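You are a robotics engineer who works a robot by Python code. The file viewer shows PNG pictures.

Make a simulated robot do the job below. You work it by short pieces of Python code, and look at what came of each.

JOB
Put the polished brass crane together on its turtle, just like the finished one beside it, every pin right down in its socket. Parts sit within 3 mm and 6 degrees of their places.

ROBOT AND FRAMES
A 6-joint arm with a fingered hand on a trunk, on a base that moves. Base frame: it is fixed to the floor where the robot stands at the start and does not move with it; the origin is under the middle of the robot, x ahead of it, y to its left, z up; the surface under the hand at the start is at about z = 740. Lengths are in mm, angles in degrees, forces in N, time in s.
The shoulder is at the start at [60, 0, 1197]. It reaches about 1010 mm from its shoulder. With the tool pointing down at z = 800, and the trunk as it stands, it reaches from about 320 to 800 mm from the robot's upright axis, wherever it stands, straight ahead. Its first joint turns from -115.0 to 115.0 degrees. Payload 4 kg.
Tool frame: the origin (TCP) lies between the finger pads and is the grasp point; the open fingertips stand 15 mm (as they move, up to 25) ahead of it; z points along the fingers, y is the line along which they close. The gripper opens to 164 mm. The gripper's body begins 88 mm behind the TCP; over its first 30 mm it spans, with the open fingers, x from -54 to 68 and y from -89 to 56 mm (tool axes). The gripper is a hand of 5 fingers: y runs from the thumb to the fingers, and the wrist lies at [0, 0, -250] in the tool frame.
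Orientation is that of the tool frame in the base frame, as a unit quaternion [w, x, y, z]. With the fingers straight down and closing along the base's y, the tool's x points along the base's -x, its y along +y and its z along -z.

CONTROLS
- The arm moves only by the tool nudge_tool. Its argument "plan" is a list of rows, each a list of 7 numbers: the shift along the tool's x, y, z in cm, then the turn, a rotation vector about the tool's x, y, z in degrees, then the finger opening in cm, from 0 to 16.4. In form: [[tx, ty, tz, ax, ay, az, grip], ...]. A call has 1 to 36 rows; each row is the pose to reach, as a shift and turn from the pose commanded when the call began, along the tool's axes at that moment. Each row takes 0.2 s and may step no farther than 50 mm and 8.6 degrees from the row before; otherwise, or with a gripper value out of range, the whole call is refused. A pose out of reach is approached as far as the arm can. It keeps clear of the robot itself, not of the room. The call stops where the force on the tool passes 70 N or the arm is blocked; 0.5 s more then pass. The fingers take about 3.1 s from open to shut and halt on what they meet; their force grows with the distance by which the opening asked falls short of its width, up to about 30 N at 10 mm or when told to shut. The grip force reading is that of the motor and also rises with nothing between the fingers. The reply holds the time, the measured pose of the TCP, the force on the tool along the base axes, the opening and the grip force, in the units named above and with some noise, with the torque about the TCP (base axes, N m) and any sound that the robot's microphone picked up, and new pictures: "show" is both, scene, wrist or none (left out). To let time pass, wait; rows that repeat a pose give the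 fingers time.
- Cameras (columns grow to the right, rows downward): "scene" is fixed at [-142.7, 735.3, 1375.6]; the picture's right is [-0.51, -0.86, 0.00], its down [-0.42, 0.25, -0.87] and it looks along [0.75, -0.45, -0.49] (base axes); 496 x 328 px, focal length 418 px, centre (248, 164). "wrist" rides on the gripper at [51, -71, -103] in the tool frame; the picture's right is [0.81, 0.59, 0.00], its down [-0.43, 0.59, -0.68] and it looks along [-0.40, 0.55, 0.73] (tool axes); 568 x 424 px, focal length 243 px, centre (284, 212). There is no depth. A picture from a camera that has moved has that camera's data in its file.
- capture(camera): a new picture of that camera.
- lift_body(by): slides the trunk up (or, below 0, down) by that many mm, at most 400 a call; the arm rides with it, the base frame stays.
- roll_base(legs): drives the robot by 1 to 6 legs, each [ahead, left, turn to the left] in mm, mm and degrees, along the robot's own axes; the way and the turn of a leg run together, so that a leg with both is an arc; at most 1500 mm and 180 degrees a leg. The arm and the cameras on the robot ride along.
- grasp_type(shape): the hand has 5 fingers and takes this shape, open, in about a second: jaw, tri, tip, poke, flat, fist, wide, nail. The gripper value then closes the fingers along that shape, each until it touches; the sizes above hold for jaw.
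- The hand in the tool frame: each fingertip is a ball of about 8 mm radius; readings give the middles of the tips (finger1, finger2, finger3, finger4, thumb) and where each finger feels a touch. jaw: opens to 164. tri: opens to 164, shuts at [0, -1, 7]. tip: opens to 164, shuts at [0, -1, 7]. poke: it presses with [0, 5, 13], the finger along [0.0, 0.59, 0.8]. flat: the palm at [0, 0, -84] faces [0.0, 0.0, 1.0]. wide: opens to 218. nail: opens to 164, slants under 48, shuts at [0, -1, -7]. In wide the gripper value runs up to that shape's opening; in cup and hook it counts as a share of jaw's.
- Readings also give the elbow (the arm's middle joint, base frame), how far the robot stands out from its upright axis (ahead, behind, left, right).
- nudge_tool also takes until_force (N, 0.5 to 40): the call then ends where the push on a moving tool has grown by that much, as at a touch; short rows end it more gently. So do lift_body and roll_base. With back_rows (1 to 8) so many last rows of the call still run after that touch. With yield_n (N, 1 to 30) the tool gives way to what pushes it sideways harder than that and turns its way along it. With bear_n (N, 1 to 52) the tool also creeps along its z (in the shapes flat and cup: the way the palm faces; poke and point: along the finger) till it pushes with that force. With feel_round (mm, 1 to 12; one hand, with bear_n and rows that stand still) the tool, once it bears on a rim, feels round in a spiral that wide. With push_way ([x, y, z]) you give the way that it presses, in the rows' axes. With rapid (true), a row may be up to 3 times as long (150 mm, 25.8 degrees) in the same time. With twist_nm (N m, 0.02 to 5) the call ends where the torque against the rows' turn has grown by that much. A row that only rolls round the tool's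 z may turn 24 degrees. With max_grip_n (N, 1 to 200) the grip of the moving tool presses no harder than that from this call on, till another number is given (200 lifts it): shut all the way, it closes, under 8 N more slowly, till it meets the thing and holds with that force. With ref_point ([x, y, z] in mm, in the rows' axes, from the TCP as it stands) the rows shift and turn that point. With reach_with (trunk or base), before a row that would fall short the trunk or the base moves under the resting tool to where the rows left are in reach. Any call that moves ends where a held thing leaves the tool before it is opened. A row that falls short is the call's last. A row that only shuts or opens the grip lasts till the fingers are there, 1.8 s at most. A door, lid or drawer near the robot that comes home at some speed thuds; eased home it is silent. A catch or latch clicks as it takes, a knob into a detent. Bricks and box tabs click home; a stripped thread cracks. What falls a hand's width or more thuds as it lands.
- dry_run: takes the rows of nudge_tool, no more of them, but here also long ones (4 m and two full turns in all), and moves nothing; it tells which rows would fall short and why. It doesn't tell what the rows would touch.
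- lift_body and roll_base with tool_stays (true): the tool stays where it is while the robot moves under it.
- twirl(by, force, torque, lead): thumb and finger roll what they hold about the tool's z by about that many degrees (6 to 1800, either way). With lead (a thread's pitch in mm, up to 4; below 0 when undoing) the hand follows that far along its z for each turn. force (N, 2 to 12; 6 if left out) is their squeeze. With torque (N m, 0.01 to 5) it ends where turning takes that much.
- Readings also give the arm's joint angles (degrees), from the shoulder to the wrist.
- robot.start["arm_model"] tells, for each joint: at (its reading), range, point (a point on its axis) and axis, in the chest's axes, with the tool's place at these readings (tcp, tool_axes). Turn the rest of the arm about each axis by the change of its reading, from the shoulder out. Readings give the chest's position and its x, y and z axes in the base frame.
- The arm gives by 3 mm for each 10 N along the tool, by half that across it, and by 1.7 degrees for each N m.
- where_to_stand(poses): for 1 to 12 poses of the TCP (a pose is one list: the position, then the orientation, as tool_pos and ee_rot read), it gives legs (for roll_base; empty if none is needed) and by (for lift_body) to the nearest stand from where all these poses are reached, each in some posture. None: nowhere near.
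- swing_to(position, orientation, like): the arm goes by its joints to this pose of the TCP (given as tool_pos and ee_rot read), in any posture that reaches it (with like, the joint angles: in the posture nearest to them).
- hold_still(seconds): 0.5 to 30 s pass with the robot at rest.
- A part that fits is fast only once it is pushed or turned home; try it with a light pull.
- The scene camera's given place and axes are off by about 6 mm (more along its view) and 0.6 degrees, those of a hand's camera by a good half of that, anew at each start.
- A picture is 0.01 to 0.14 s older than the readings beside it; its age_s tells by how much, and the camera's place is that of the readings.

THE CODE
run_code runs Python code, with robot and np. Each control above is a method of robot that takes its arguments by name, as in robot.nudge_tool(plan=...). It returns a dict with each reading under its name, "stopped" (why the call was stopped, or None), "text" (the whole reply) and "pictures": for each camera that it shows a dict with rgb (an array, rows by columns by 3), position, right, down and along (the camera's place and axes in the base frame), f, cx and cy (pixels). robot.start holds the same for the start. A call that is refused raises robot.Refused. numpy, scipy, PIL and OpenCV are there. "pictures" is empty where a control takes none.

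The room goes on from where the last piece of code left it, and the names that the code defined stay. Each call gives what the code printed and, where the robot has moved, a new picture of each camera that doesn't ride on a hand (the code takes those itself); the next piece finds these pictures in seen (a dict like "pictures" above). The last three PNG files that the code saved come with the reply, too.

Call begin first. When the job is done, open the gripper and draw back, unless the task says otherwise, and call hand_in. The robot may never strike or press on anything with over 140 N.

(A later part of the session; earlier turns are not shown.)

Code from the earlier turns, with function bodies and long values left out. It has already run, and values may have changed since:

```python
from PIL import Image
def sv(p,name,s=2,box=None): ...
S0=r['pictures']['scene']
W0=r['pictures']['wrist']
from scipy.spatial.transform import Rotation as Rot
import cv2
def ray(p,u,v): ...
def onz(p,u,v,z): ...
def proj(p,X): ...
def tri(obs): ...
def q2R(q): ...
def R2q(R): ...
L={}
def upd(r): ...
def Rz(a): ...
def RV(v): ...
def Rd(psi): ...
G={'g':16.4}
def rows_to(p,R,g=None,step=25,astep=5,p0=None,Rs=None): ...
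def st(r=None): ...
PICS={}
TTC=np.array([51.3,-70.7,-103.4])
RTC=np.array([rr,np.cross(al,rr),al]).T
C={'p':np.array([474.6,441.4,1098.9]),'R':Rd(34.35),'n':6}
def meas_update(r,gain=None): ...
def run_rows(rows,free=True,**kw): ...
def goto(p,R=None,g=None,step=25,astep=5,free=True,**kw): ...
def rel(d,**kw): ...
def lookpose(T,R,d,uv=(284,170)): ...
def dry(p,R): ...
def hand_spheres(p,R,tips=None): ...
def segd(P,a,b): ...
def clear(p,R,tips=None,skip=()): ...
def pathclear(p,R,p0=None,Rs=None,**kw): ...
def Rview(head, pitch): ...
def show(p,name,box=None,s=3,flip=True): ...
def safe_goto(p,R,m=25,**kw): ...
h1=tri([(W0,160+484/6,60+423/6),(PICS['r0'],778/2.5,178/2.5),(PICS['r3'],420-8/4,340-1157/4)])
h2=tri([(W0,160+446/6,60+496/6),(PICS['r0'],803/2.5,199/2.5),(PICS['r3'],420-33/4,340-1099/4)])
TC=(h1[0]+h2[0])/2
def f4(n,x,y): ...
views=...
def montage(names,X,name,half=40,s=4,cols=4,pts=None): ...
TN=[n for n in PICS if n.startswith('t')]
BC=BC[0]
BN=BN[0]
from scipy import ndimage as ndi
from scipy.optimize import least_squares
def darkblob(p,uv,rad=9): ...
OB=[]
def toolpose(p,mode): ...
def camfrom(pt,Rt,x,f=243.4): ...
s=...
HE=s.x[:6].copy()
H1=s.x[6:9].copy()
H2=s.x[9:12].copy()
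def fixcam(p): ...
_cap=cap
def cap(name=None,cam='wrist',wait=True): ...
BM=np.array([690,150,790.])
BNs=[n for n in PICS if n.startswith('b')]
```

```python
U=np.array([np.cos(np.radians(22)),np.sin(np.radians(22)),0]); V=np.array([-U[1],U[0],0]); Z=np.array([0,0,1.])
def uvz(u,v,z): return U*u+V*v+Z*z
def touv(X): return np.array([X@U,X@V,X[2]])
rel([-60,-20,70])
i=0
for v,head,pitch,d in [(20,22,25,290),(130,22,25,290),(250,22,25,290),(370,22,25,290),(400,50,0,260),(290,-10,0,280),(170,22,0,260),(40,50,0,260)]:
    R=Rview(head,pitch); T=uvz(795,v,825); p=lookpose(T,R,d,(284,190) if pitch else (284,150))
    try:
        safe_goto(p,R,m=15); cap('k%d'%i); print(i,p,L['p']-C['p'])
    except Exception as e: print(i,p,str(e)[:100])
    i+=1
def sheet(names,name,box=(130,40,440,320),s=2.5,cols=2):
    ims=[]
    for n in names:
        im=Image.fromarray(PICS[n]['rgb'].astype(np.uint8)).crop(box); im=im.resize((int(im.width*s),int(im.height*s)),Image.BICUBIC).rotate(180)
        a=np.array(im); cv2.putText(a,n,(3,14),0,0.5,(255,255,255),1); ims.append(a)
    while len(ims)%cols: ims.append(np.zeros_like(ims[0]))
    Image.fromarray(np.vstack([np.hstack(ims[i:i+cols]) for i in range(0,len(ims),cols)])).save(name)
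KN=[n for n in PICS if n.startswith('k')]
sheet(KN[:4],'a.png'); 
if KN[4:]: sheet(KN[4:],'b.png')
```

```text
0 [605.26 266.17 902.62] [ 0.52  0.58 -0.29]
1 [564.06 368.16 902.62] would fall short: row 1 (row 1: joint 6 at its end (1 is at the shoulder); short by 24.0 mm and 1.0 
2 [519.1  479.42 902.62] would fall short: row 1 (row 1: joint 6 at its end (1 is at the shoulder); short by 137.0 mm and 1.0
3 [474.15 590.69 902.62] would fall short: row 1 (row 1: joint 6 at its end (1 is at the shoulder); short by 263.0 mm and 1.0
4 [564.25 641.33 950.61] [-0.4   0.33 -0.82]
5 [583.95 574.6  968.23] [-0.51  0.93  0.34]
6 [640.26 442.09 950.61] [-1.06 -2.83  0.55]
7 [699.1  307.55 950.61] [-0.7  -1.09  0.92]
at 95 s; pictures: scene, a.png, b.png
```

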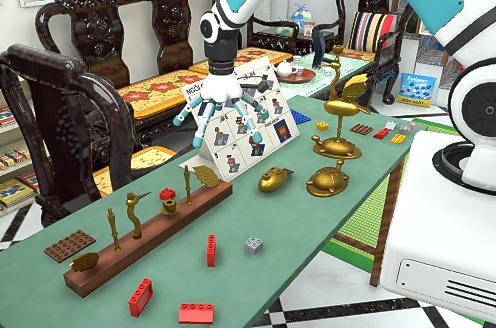

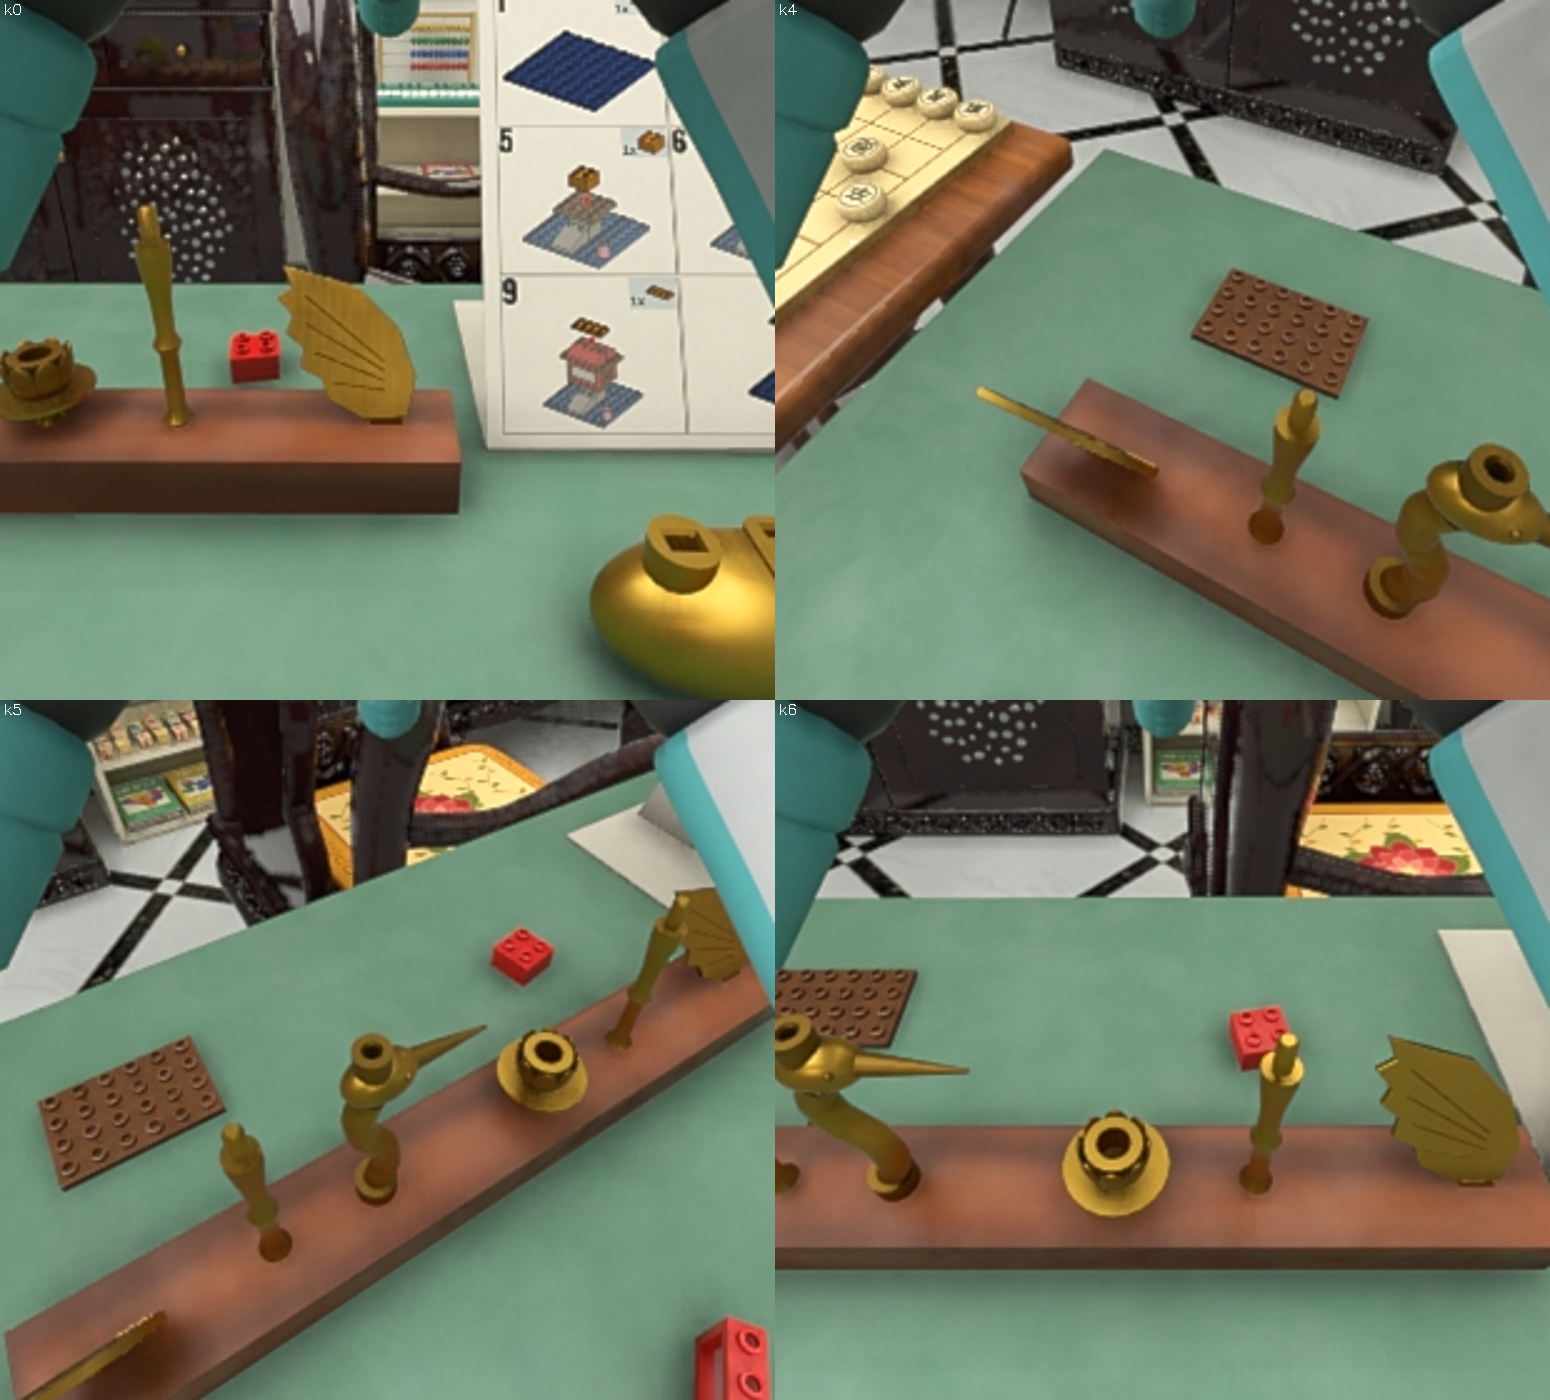

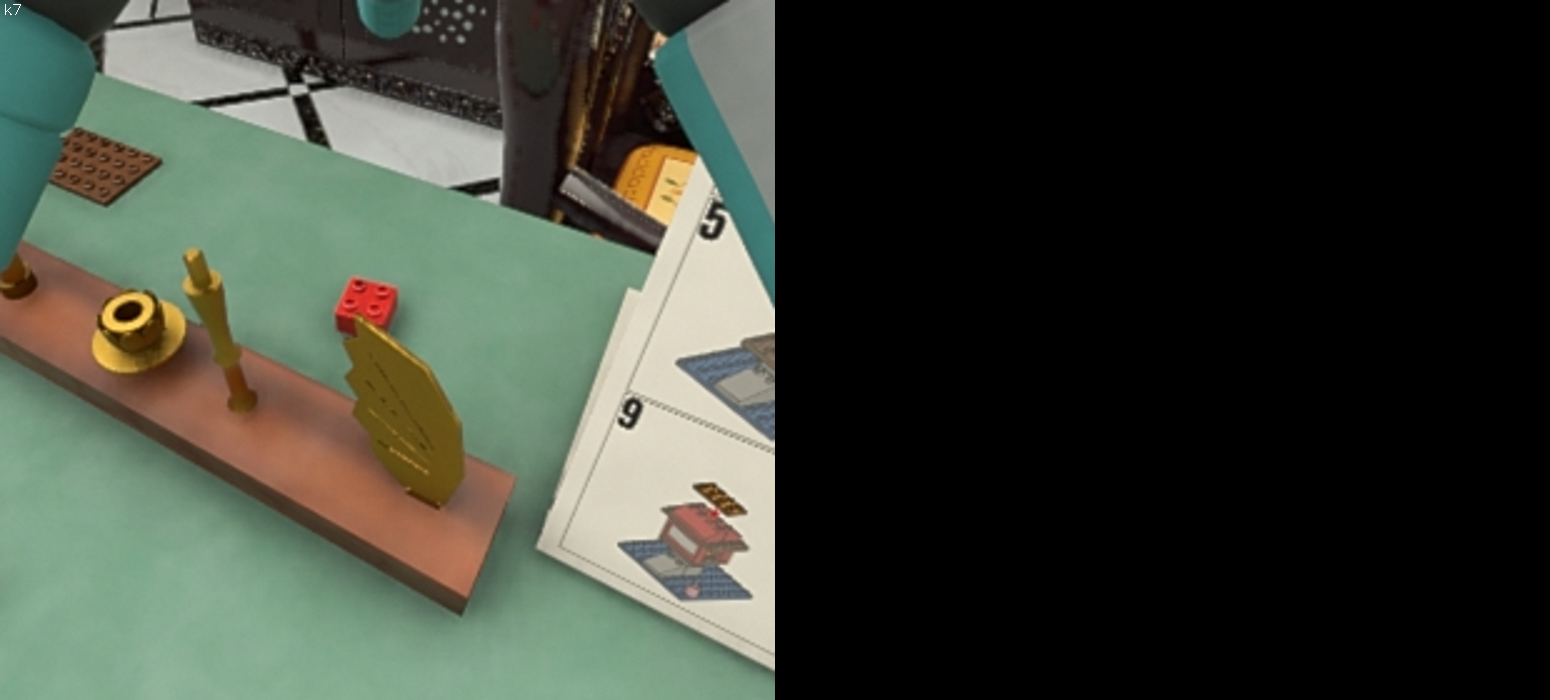

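```python
def fs(n,x,y): return (PICS[n],440-(x%775)/2.5,320-(y%700)/2.5)
PT={}
for k,o in dict(legAtop=[fs('k0',147,207),fs('k5',682,899),fs('k6',1289,1040),fs('k7',193,253)],legAfoot=[fs('k0',177,421),fs('k5',619,1041),fs('k6',1256,1181),fs('k7',242,403)],
 legBtop=[fs('k4',1307,395),fs('k5',232,1130)],legBfoot=[fs('k4',1266,528),fs('k5',276,1246)],
 cuptop=[fs('k0',33,354),fs('k5',549,1052),fs('k6',1112,1141),fs('k7',129,313)],
 necktop=[fs('k4',1497,467),fs('k5',373,1050),fs('k6',790,1028)],beak=[fs('k5',486,1027),fs('k6',969,1071)],
 neckfoot=[fs('k4',1392,593),fs('k5',377,1187),fs('k6',898,1184)],
 wAtip=[fs('k0',286,267),fs('k5',675,891),fs('k6',1391,1036),fs('k7',357,317)],wAtab=[fs('k0',387,424),fs('k6',1476,1186),fs('k7',422,499)],
 wBtip=[fs('k4',979,391),(PICS['a1'],516/2,448/2),(S0,55+100/7,150+808/7)],
 rk0=[fs('k0',461,462),fs('k7',464,599)],rk1=[fs('k0',451,390),fs('k7',516,479),fs('k6',1521,1126)],rk2=[fs('k4',1022,470),fs('k5',7,1340)],rk0b=[fs('k0',458,513),fs('k7',462,616)],
 card=[fs('k0',488,449),fs('k7',537,549)]).items():
    PT[k],e=tri(o); print(k,PT[k],touv(PT[k]),np.abs(e).max())
print(touv(H1),touv(H2))
montage(['k0','k5','k6','k7'],PT['legAtop']-Z*45,'a.png',half=60,s=4,cols=2,pts=[PT['legAtop'],PT['legAfoot']])
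```

```text
legAtop [691.53 416.47 885.06] [797.19 127.09 885.06] 0.9
legAfoot [689.96 416.49 773.88] [795.74 127.7  773.88] 0.9
legBtop [606.7  624.34 887.46] [796.41 351.6  887.46] 1.4
legBfoot [618.81 629.83 741.47] [809.69 352.16 741.47] 0.6
cuptop [666.32 477.06 811.4 ] [796.51 192.71 811.4 ] 0.7
necktop [628.71 573.64 890.36] [797.82 296.35 890.36] 1.3
beak [648.47 522.14 865.75] [796.85 241.2  865.75] 0.5
neckfoot [626.67 572.93 774.88] [795.67 296.46 774.88] 2.3
wAtip [740.9  378.69 843.48] [828.81  73.57 843.48] 0.7
wAtab [728.65 318.55 772.02] [794.92  22.4  772.02] 1.0
wBtip [535.76 724.58 834.45] [768.18 471.12 834.45] 2.9
rk0 [714.23 275.79 772.46] [765.53 -11.85 772.46] 0.7
rk1 [771.04 297.91 770.68] [826.5  -12.62 770.68] 0.6
rk2 [ 515.09  607.42 1013.01] [ 705.13  370.24 1013.01] 55.2
rk0b [716.36 275.98 739.96] [767.59 -12.47 739.96] 0.3
card [764.26 273.12 743.28] [810.93 -33.06 743.28] 0.2
[ 567.68 -220.08  781.37] [ 589.8  -220.12  781.43]
at 95 s; pictures: a.png
```

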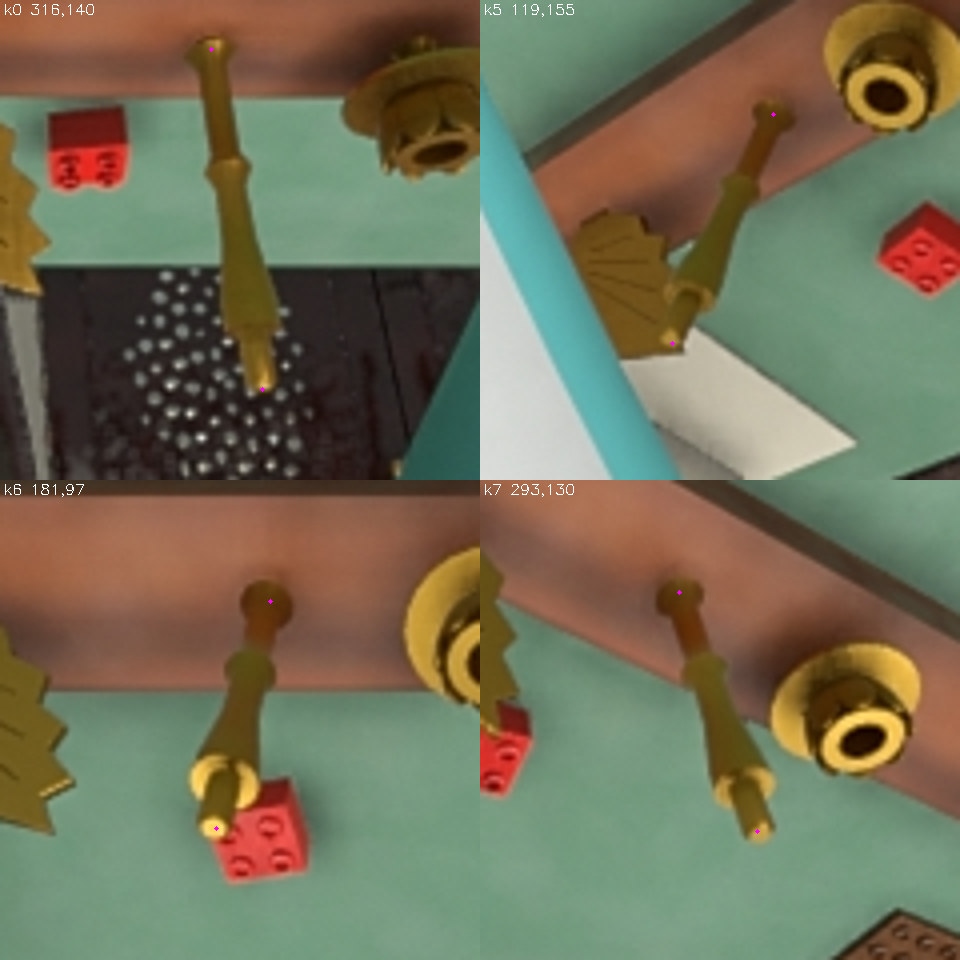

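```python
goto(uvz(700,127,1000),Rview(22,0))
r=upd(robot.grasp_type(shape='tri')); G['g']=16.4
def grip(g,n=2,**kw):
    G['g']=g; r=upd(robot.nudge_tool(plan=[[0,0,0,0,0,0,g]]*n,show='none',**kw)); return r
for sh in ['tri','tip']:
    r=upd(robot.grasp_type(shape=sh))
    for g in [8,5,3,1.5,0.7,0]:
        r=grip(g,3); print(sh,g,r['finger_gap'],r['grasp_force'],r['fingertips'])
        if g in(3,0.7): cap('g_%s%g'%(sh,g))
sheet(['g_tri3','g_tri0.7','g_tip3','g_tip0.7'],'a.png')
```

```text
tri 8 78.4 0.0 [[113.0, -36.6, -10.8], [27.9, 38.6, 7.6], [-27.8, 38.2, 6.8], [-112.6, -36.6, -10.3], [0.0, -48.3, 6.5]]
tri 5 50.0 0.0 [[110.4, -36.0, -7.6], [18.8, 26.2, 6.1], [-19.3, 25.9, 5.7], [-110.3, -36.7, -8.1], [0.2, -32.8, 7.2]]
tri 3 30.5 0.1 [[110.8, -35.7, -8.4], [13.3, 17.6, 6.3], [-13.0, 18.2, 6.5], [-111.7, -35.8, -8.5], [-0.4, -23.2, 5.6]]
tri 1.5 14.6 0.0 [[112.1, -37.5, -10.2], [8.4, 12.3, 6.3], [-9.3, 12.5, 7.3], [-112.2, -37.4, -9.8], [-0.2, -16.5, 7.4]]
tri 0.7 6.9 0.0 [[110.4, -36.5, -9.0], [7.9, 8.7, 6.8], [-7.4, 8.6, 6.6], [-112.5, -37.2, -11.0], [0.0, -10.8, 6.5]]
tri 0 0.0 30.2 [[102.1, -32.8, -1.6], [6.2, 3.4, 10.4], [-6.2, 3.4, 8.5], [-102.9, -33.1, -2.2], [0.0, -3.6, 5.0]]
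tip 8 80.4 0.2 [[112.4, -35.9, -9.8], [27.5, 39.6, 6.8], [-27.4, 38.3, 6.9], [-111.4, -36.5, -9.1], [-0.3, -48.4, 5.8]]
tip 5 49.7 0.1 [[110.2, -35.4, -9.7], [20.5, 26.9, 6.8], [-19.3, 26.5, 6.7], [-110.0, -36.0, -8.5], [-0.6, -33.7, 6.9]]
tip 3 29.5 0.1 [[112.1, -36.0, -10.4], [12.5, 19.2, 6.6], [-13.6, 18.9, 7.2], [-111.5, -36.5, -9.0], [0.3, -22.6, 6.5]]
tip 1.5 13.7 0.1 [[106.4, -34.5, -6.2], [8.7, 8.4, 5.2], [-6.9, 9.2, 5.3], [-103.5, -33.1, -2.8], [-0.1, -10.5, 3.6]]
tip 0.7 5.9 0.0 [[113.1, -36.8, -10.8], [6.6, 8.7, 7.2], [-7.6, 9.2, 7.7], [-112.1, -36.1, -10.0], [-0.4, -12.7, 7.0]]
tip 0 0.0 30.4 [[103.0, -33.7, -1.5], [4.9, 3.7, 9.7], [-6.0, 5.0, 7.8], [-102.2, -33.7, -1.9], [-0.5, -3.9, 5.1]]
at 122 s; pictures: scene, a.png
```

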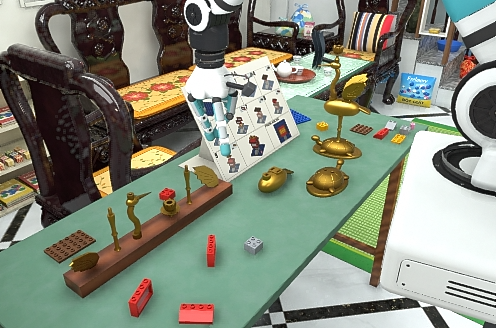

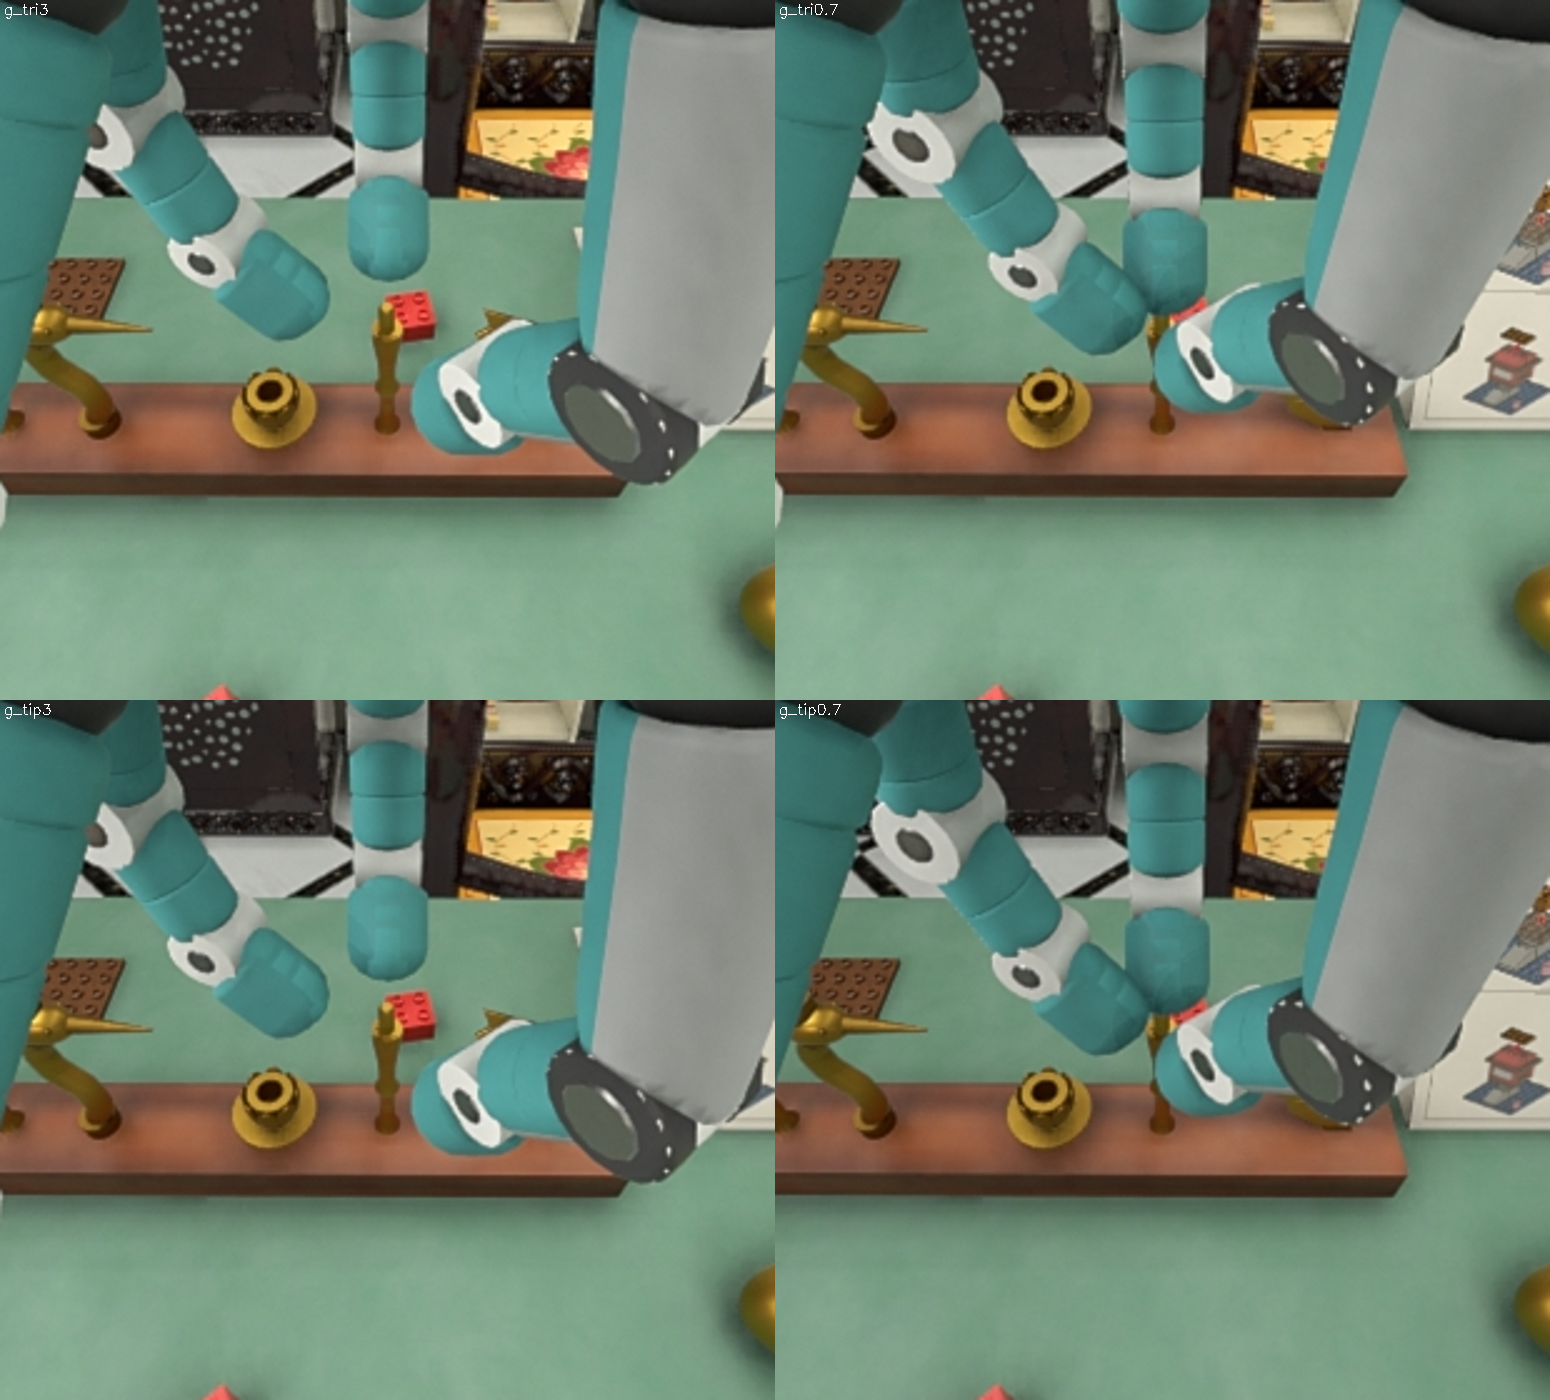

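```python
def circ(c,r,ax=Z,n=40):
    ax=np.array(ax,float)/np.linalg.norm(ax); a=np.cross(ax,[1,0,0.01]); a/=np.linalg.norm(a); b=np.cross(ax,a)
    t=np.linspace(0,2*np.pi,n); return np.array(c)+r*(np.outer(np.cos(t),a)+np.outer(np.sin(t),b))
def zoom(p,uv,half=50,s=8,curves=(),pts=(),gamma=0.8,label=''):
    hx,hy=(half,half) if np.isscalar(half) else half
    u0=int(round(uv[0]))-hx; v0=int(round(uv[1]))-hy
    im=Image.fromarray(p['rgb'].astype(np.uint8)).crop((u0,v0,u0+2*hx,v0+2*hy)).resize((2*hx*s,2*hy*s),Image.BICUBIC)
    a=(255*(np.array(im)/255.)**gamma).astype(np.uint8)
    cols=[(255,0,255),(0,255,255),(255,40,40),(60,60,255)]
    for cv in curves:
        col=cols[0]
        if isinstance(cv,tuple): cv,ci=cv; col=cols[ci]
        w=(proj(p,cv)-[u0,v0])*s-0.5
        cv2.polylines(a,[np.round(w*16).astype(np.int32)],False,col,1,cv2.LINE_AA,4)
    for q in pts:
        w=(proj(p,q)-[u0,v0])*s-0.5; cv2.drawMarker(a,(int(round(w[0])),int(round(w[1]))),(255,0,255),cv2.MARKER_CROSS,9,1)
    for u in range((u0//10+1)*10,u0+2*hx,10):
        x=(u-u0)*s; cv2.line(a,(x,0),(x,7),(255,255,255),1)
        if s*10>=40 or u%20==0: cv2.putText(a,str(u),(x-12,19),0,0.4,(255,255,255),1)
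    for v in range((v0//10+1)*10,v0+2*hy,10):
        y=(v-v0)*s; cv2.line(a,(0,y),(7,y),(255,255,255),1); cv2.putText(a,str(v),(9,y+4),0,0.4,(255,255,255),1)
    cv2.putText(a,'%s o=%d,%d x%d'%(label,u0,v0,s),(40,a.shape[0]-6),0,0.5,(255,255,255),1)
    return a
def save(name,*ims,cols=None):
    ims=list(ims); H=max(i.shape[0] for i in ims); W=max(i.shape[1] for i in ims); cols=cols or len(ims)
    ims=[np.pad(i,((0,H-i.shape[0]),(0,W-i.shape[1]),(0,0))) for i in ims]
    while len(ims)%cols: ims.append(np.zeros_like(ims[0]))
    Image.fromarray(np.vstack([np.hstack(ims[i:i+cols]) for i in range(0,len(ims),cols)])).save(name)
LEG=[(0,7.5),(44,6.2),(97,7.3),(113,3.0)]
def legcurves(foot,top,ci=0):
    ax=(top-foot)/np.linalg.norm(top-foot); return [(circ(foot+ax*h,r,ax),ci) for h,r in LEG]
upd(robot.grasp_type(shape='tri')); grip(4.0,3)
goto([691,416.5,990],Rd(40)); goto([691,416.5,915],Rd(40)); st()
p=cap('la0')
fA=PT['legAfoot']-Z*2; tA=PT['legAtop']
save('a.png',zoom(p,(284,160),(45,75),7,legcurves(fA,tA)),zoom(PICS['k0'],proj(PICS['k0'],(fA+tA)/2),(45,75),7,legcurves(fA,tA)))
```

```text
pos [690.8, 415.8, 916.4] tilt [ 0.  0. -1.] psi 40.1 F [0.5, -0.3, 0.6] gap 40.7 gf 0.1 stop None
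at 134 s; pictures: scene, a.png
```

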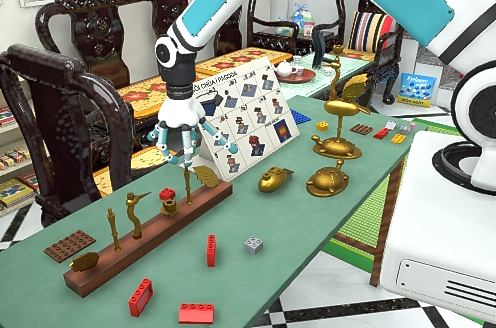

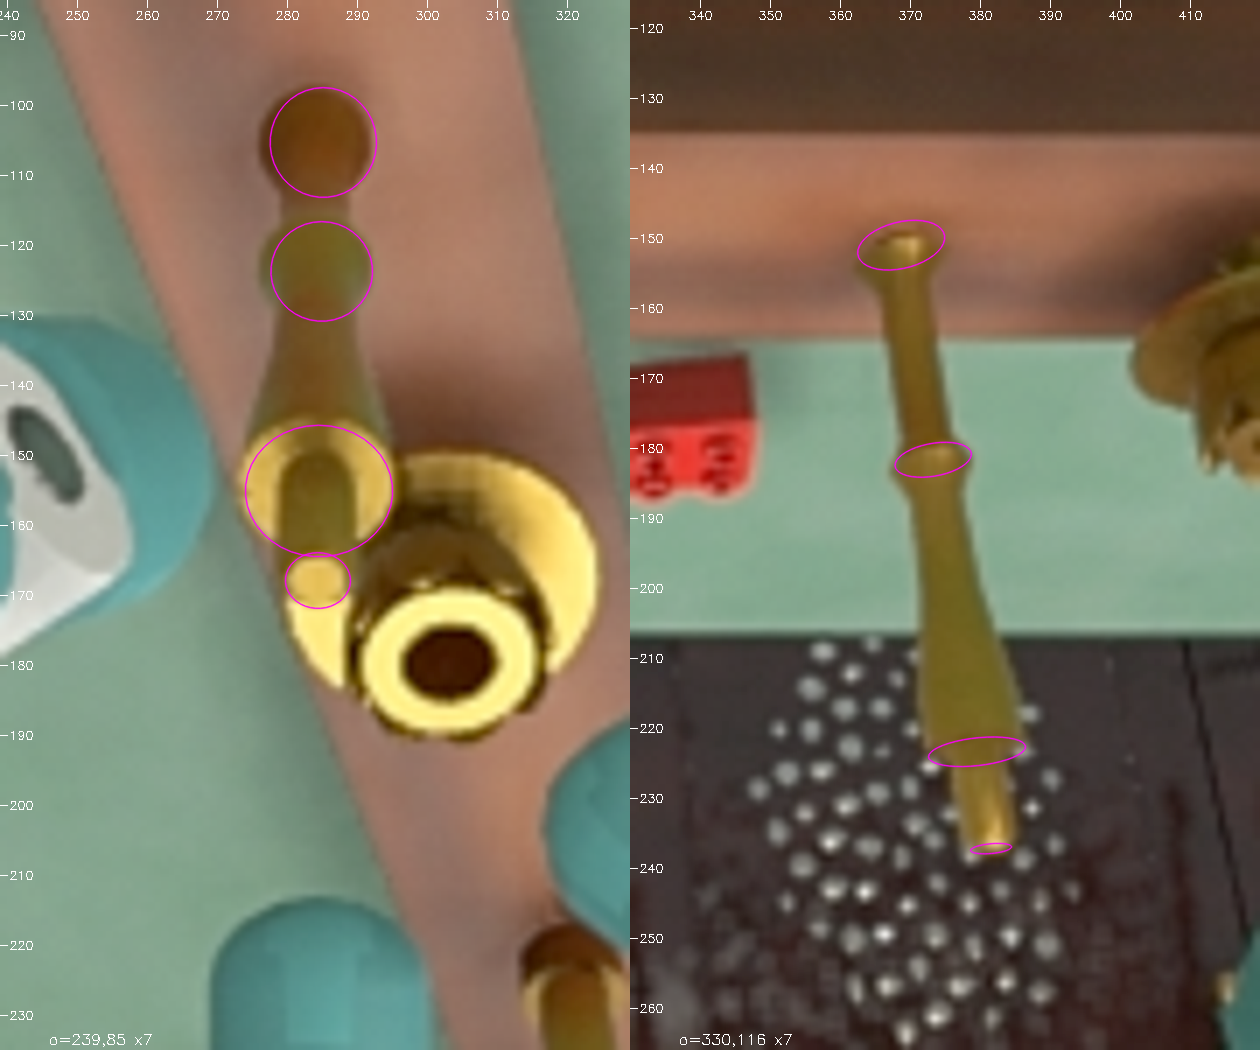

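```python
goto([691.2,416.4,866],Rd(40),step=10,until_force=5); st()
r=grip(2.0,2); p=cap('la1'); F0=np.array(L['r']['mean force']); print('F0',F0)
r=grip(0.0,2,max_grip_n=10); print(r['text'])
p2=cap('la2'); st()
save('a.png',zoom(p,(284,190),(55,85),6,legcurves(fA,tA)),zoom(p2,(284,190),(55,85),6,legcurves(fA,tA)))
```

```text
pos [691.9, 417.2, 866.0] tilt [-0.  0. -1.] psi 40.1 F [-0.2, 0.5, -0.2] gap 40.7 gf 0.0 stop None
F0 [-0.08  0.04  0.06]
t: 139.7
tool_pos: [691.7, 417.2, 865.7]
ee_rot: [0.0, -0.343, 0.94, 0.001]
force: [0.1, -0.2, -0.3]
mean force: [-0.05, -0.04, 0.14]
wrist_torque: [0.01, 0.01, 0.01]
finger_gap: 10.7
grasp_force: 8.0
shape: tri
fingertips: [[100.9, -32.6, -0.4], [7.6, 11.3, 5.8], [-7.1, 9.4, 7.4], [-101.5, -32.8, -0.6], [0.6, -12.9, 7.0]]
touch: [-, [5.0, 6.0, 5.9], [-3.5, 5.8, 6.3], -, [-0.3, -7.8, 6.7]]
joint angles: [13.3, 53.4, 0.0, 81.6, 0.1, 44.8, -109.1]
elbow: [396.7, 303.7, 1374.6]
joints allow a turn about the tool's z of: [280.0, -60.0]
trunk travel left (down, up): [-725.0, 265.0]
robot x, y, heading: [57.9, 157.7, 34.3]
stands out: [783.0, 352.0, 308.0, 308.0]
chest position: [64.1, 161.0, 1196.7]
chest axes: [[0.8257, 0.5642, -0.0022], [-0.5642, 0.8257, -0.0002], [0.0017, 0.0014, 1.0]]
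pos [691.8, 417.2, 865.8] tilt [-0.  0. -1.] psi 40.1 F [-0.25, -0.13, 0.35] gap 10.8 gf 9.1 stop None
at 140 s; pictures: scene, a.png
```

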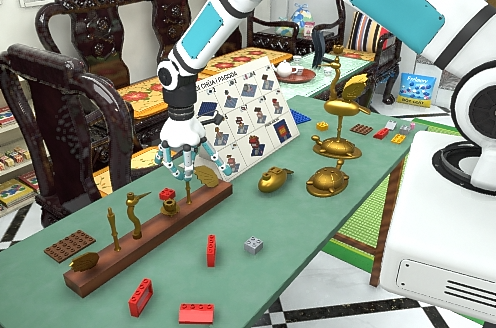

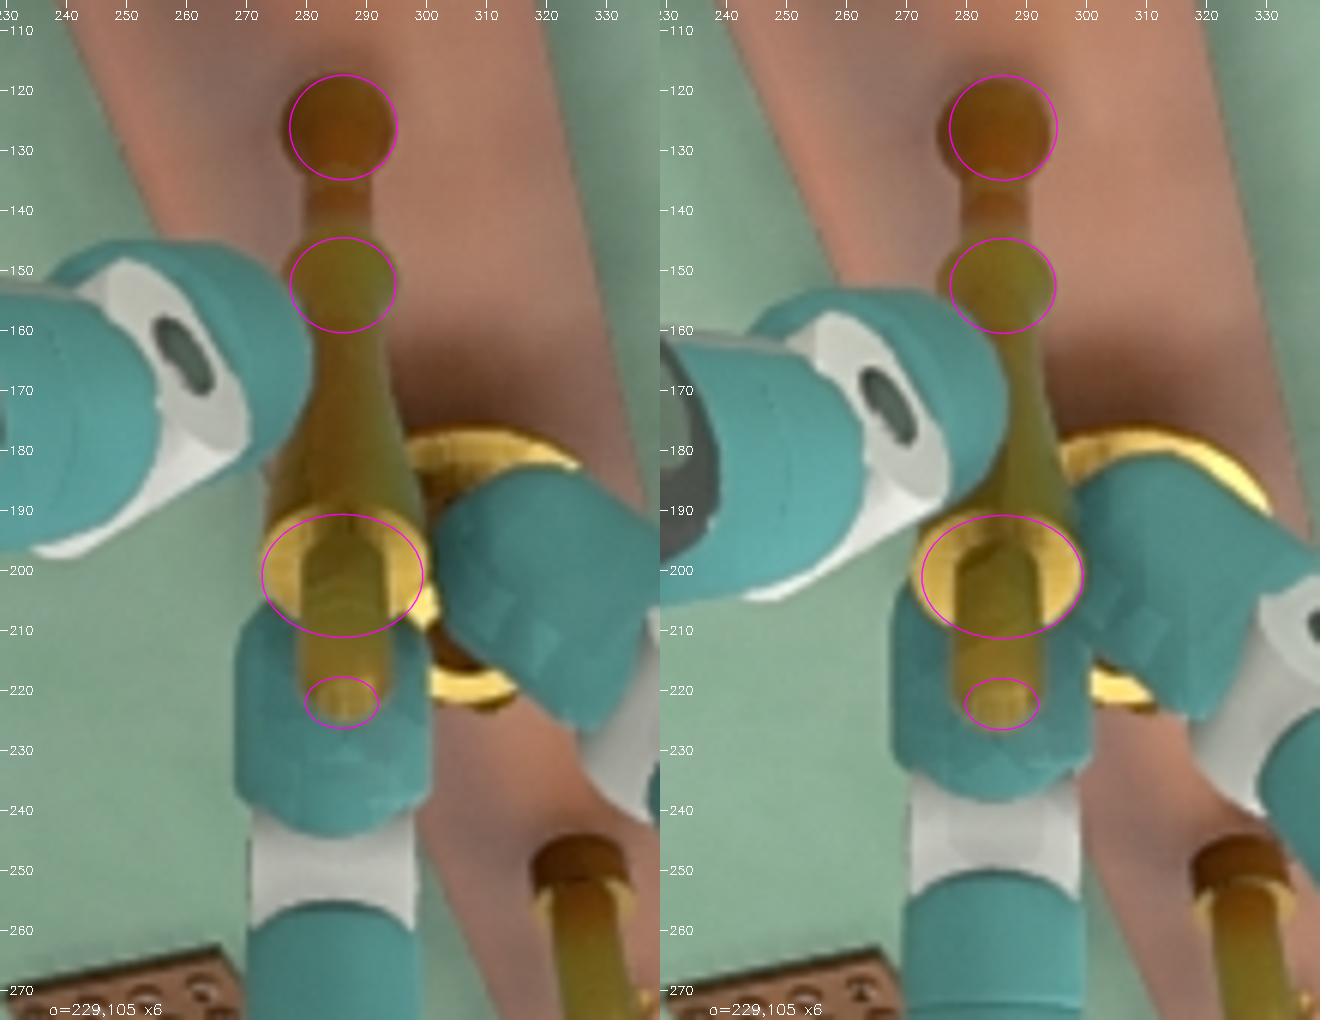

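```python
rel([0,0,8],step=3,until_force=6); st()
rel([0,0,32],step=5,until_force=6); p=cap('la3'); st(); print(L['r']['touch'])
Ssc=cap(cam='scene',wait=False)
save('a.png',zoom(PICS['la2'],(284,170),(55,85),6),zoom(p,(284,170),(55,85),6))
save('b.png',zoom(Ssc,(187,180),(30,40),10))
```

```text
pos [691.0, 416.3, 873.6] tilt [-0.  0. -1.] psi 40.1 F [0.4, -0.1, -0.9] gap 10.9 gf 9.9 stop None
pos [692.7, 416.3, 906.5] tilt [-0.  0. -1.] psi 40.1 F [0.35, 0.61, -0.96] gap 10.9 gf 9.7 stop None
[None, [5.3, 6.8, 6.8], [-4.4, 6.1, 5.3], None, [0.2, -6.6, 4.5]]
at 144 s; pictures: scene, a.png, b.png
```

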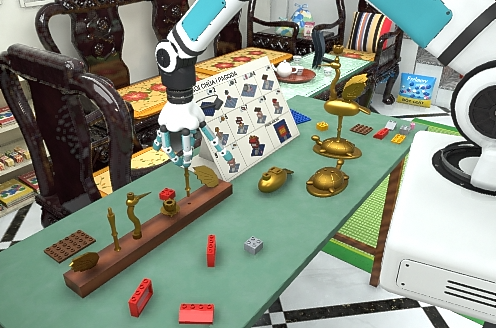

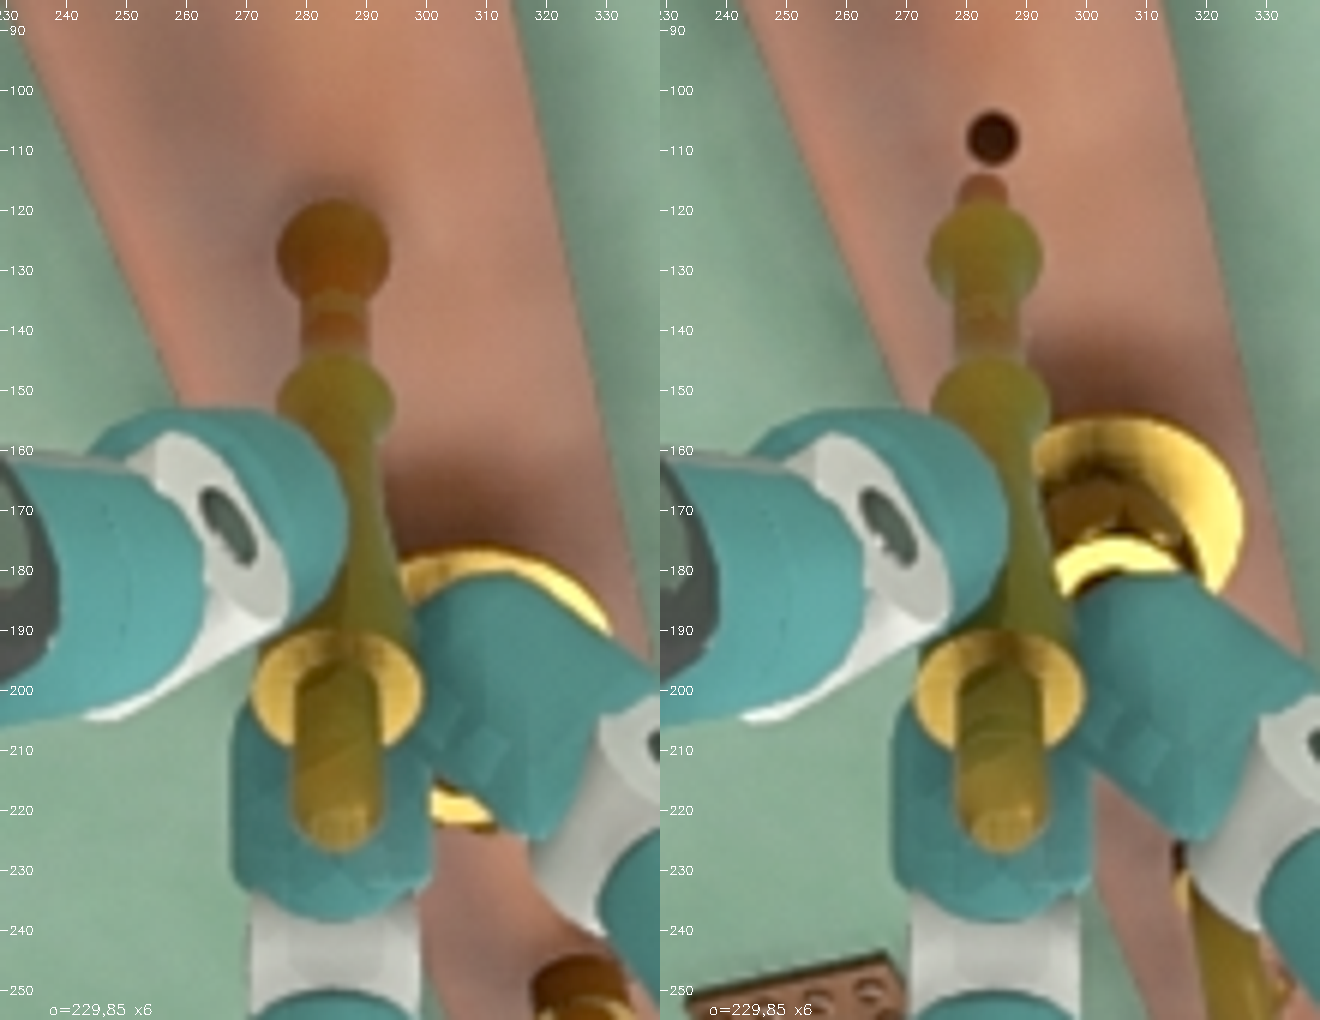

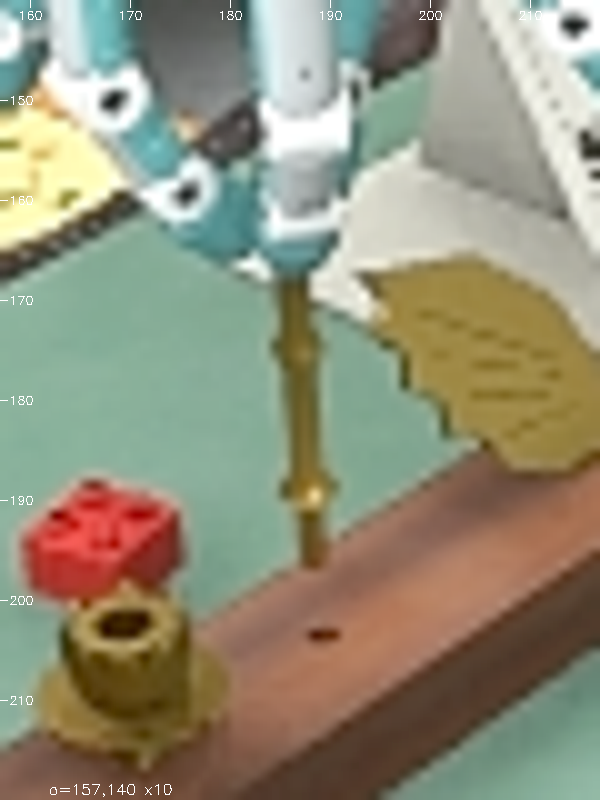

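```python
TCAM=camfrom(np.zeros(3),np.eye(3),HE)   # camera in tool frame
def intool(u,v,z): return onz(TCAM,u,v,z)
ft=intool(283.2,128,94); sh=intool(285.7,200,-3); tip=ft+(ft-sh)/97*20; print(ft,sh,tip, 'before',intool(284.6,127.2,94))
print('rack hole',onz(p,284.5,108,772),proj(TCAM,tip))
goto([691,416,1000],step=15); goto(uvz(680,50,1000),step=20)
Rl=Rd(40); tgt=H2+Z*25-Rl@tip
print(pathclear(tgt+Z*60,Rl),pathclear(tgt,Rl,p0=tgt+Z*60))
goto(tgt+Z*60,Rl,step=20); goto(tgt,Rl,step=10,until_force=4); p=cap('la4'); st()
def T2B(p,x): return p['pt']+np.array(x)@p['Rt'].T
save('a.png',zoom(p,(284,130),(50,50),9,[circ(H2,5.2),circ(H1,5.2),(circ(T2B(p,ft),7.8),1),(circ(T2B(p,tip),3.5),1)]))
```

```text
[-1.42  0.45 94.  ] [ 0.82 -0.99 -3.  ] [ -1.88   0.75 114.  ] before [-0.07  0.58 94.  ]
rack hole [691.56 415.47 772.  ] [282.89 119.11]
('rack', 72) ('refwL', 48)
pos [627.0, 17.0, 920.8] tilt [-0. -0. -1.] psi 40.0 F [0.06, 0.16, -1.12] gap 9.7 gf 9.7 stop None
at 155 s; pictures: scene, a.png
```

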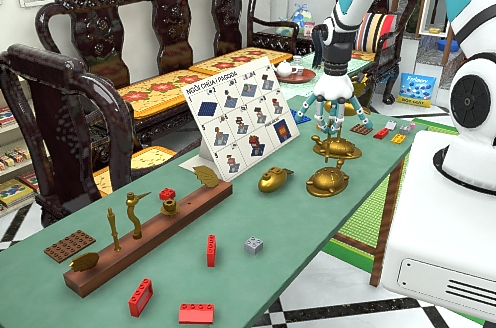

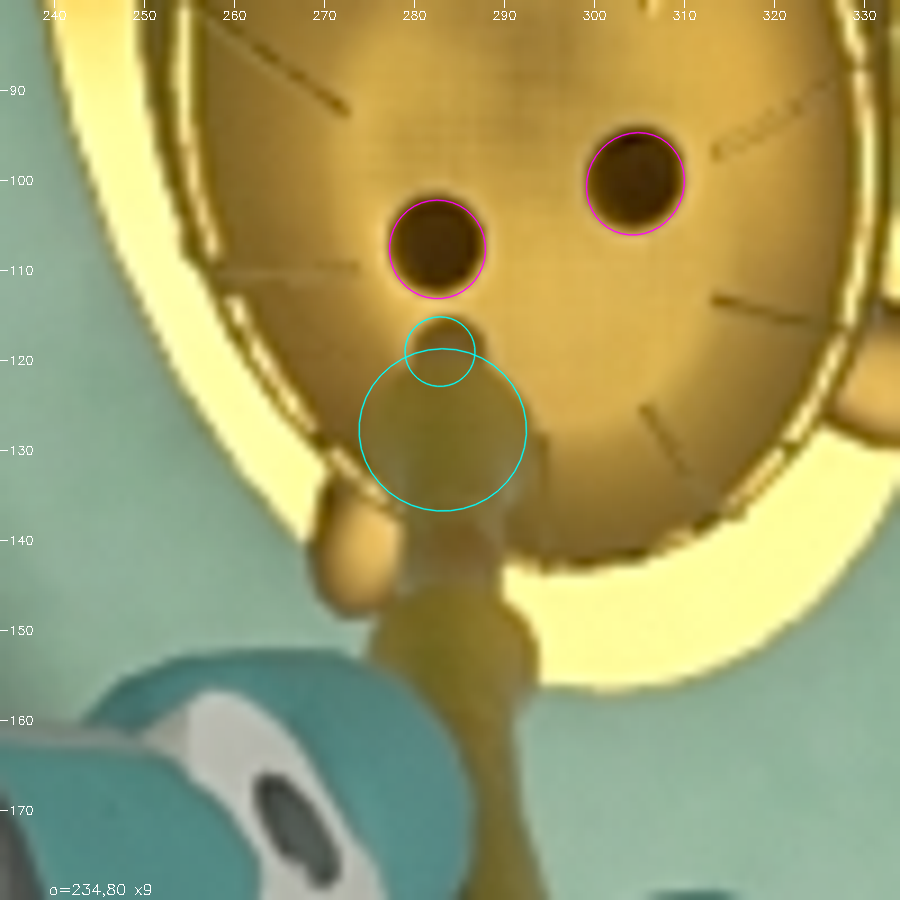

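```python
tip=tip+np.array([0.5,0.3,0]); ft=ft+np.array([0.45,0.3,0])
tgt=H2+Z*4-Rl@tip
goto(tgt,Rl,step=5,until_force=3); p=cap('la5'); st()
a1=zoom(p,(284,130),(40,40),9,[circ(H2,5.2),circ(H1,5.2),(circ(T2B(p,ft),7.8),1),(circ(T2B(p,tip),3.5),1)])
r=rel([0,0,-27],step=2,until_force=3,free=False); st(); p=cap('la6'); st()
print('foot z',T2B(p,ft))
save('a.png',a1,zoom(p,(284,130),(40,40),9,[circ(H2,5.2),circ(H1,5.2),(circ(T2B(p,ft),7.8),1)]))
```

```text
pos [629.0, 16.8, 899.5] tilt [-0. -0. -1.] psi 40.0 F [-0.1, -0.05, -0.78] gap 9.7 gf 9.7 stop None
pos [629.1, 16.5, 873.8] tilt [-0. -0. -1.] psi 40.0 F [-0.4, 0.4, 1.8] gap 9.7 gf 10.7 stop None
pos [628.8, 16.7, 873.8] tilt [-0. -0. -1.] psi 40.0 F [0.19, 0.23, 1.34] gap 9.7 gf 10.1 stop None
foot z [629.14  16.78 779.14]
at 160 s; pictures: scene, a.png
```

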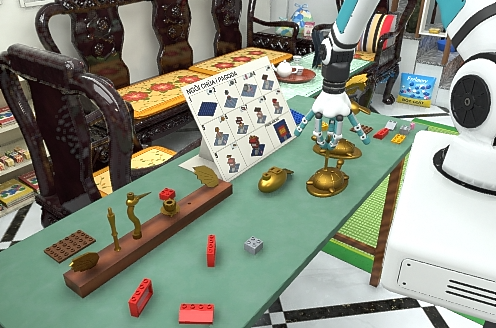

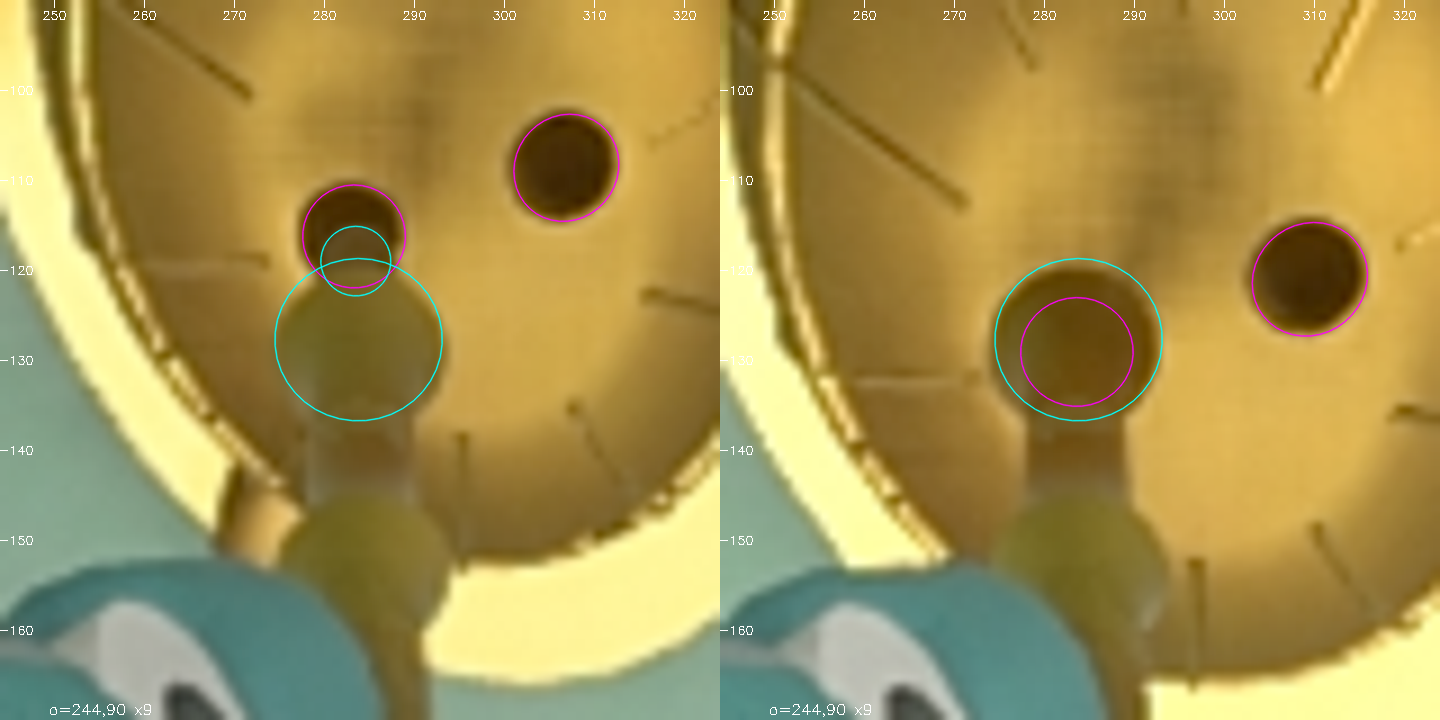

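```python
r=rel([0,0,-2],step=1,until_force=4,free=False); upd(robot.hold_still(seconds=0.5)); st()
r=rel([0,0,2],step=1,free=False); upd(robot.hold_still(seconds=0.5)); st()
grip(2.2,2); grip(3.6,2); p=cap('la7'); st()
rel([0,0,45],step=10,until_force=4); p2=cap('la8'); st()
f2=H2-Z*0.5; t2=f2+Z*113
save('a.png',zoom(p,(290,170),(45,70),7,legcurves(f2,t2)),zoom(p2,(290,140),(45,70),7,legcurves(f2,t2)+[circ(H1,5.2)]))
```

```text
pos [630.3, 15.5, 871.6] tilt [-0. -0. -1.] psi 40.1 F [-0.11, 0.64, 3.51] gap 11.6 gf 9.9 stop None
pos [630.3, 15.4, 872.0] tilt [-0. -0. -1.] psi 40.0 F [-0.21, 0.24, 0.61] gap 11.6 gf 10.2 stop None
pos [630.3, 15.4, 871.8] tilt [-0. -0. -1.] psi 40.0 F [0.26, 0.17, -0.21] gap 36.5 gf 0.0 stop None
pos [630.1, 14.1, 916.3] tilt [-0. -0. -1.] psi 40.0 F [0.1, -0.18, 0.32] gap 36.5 gf 0.1 stop None
at 169 s; pictures: scene, a.png
```

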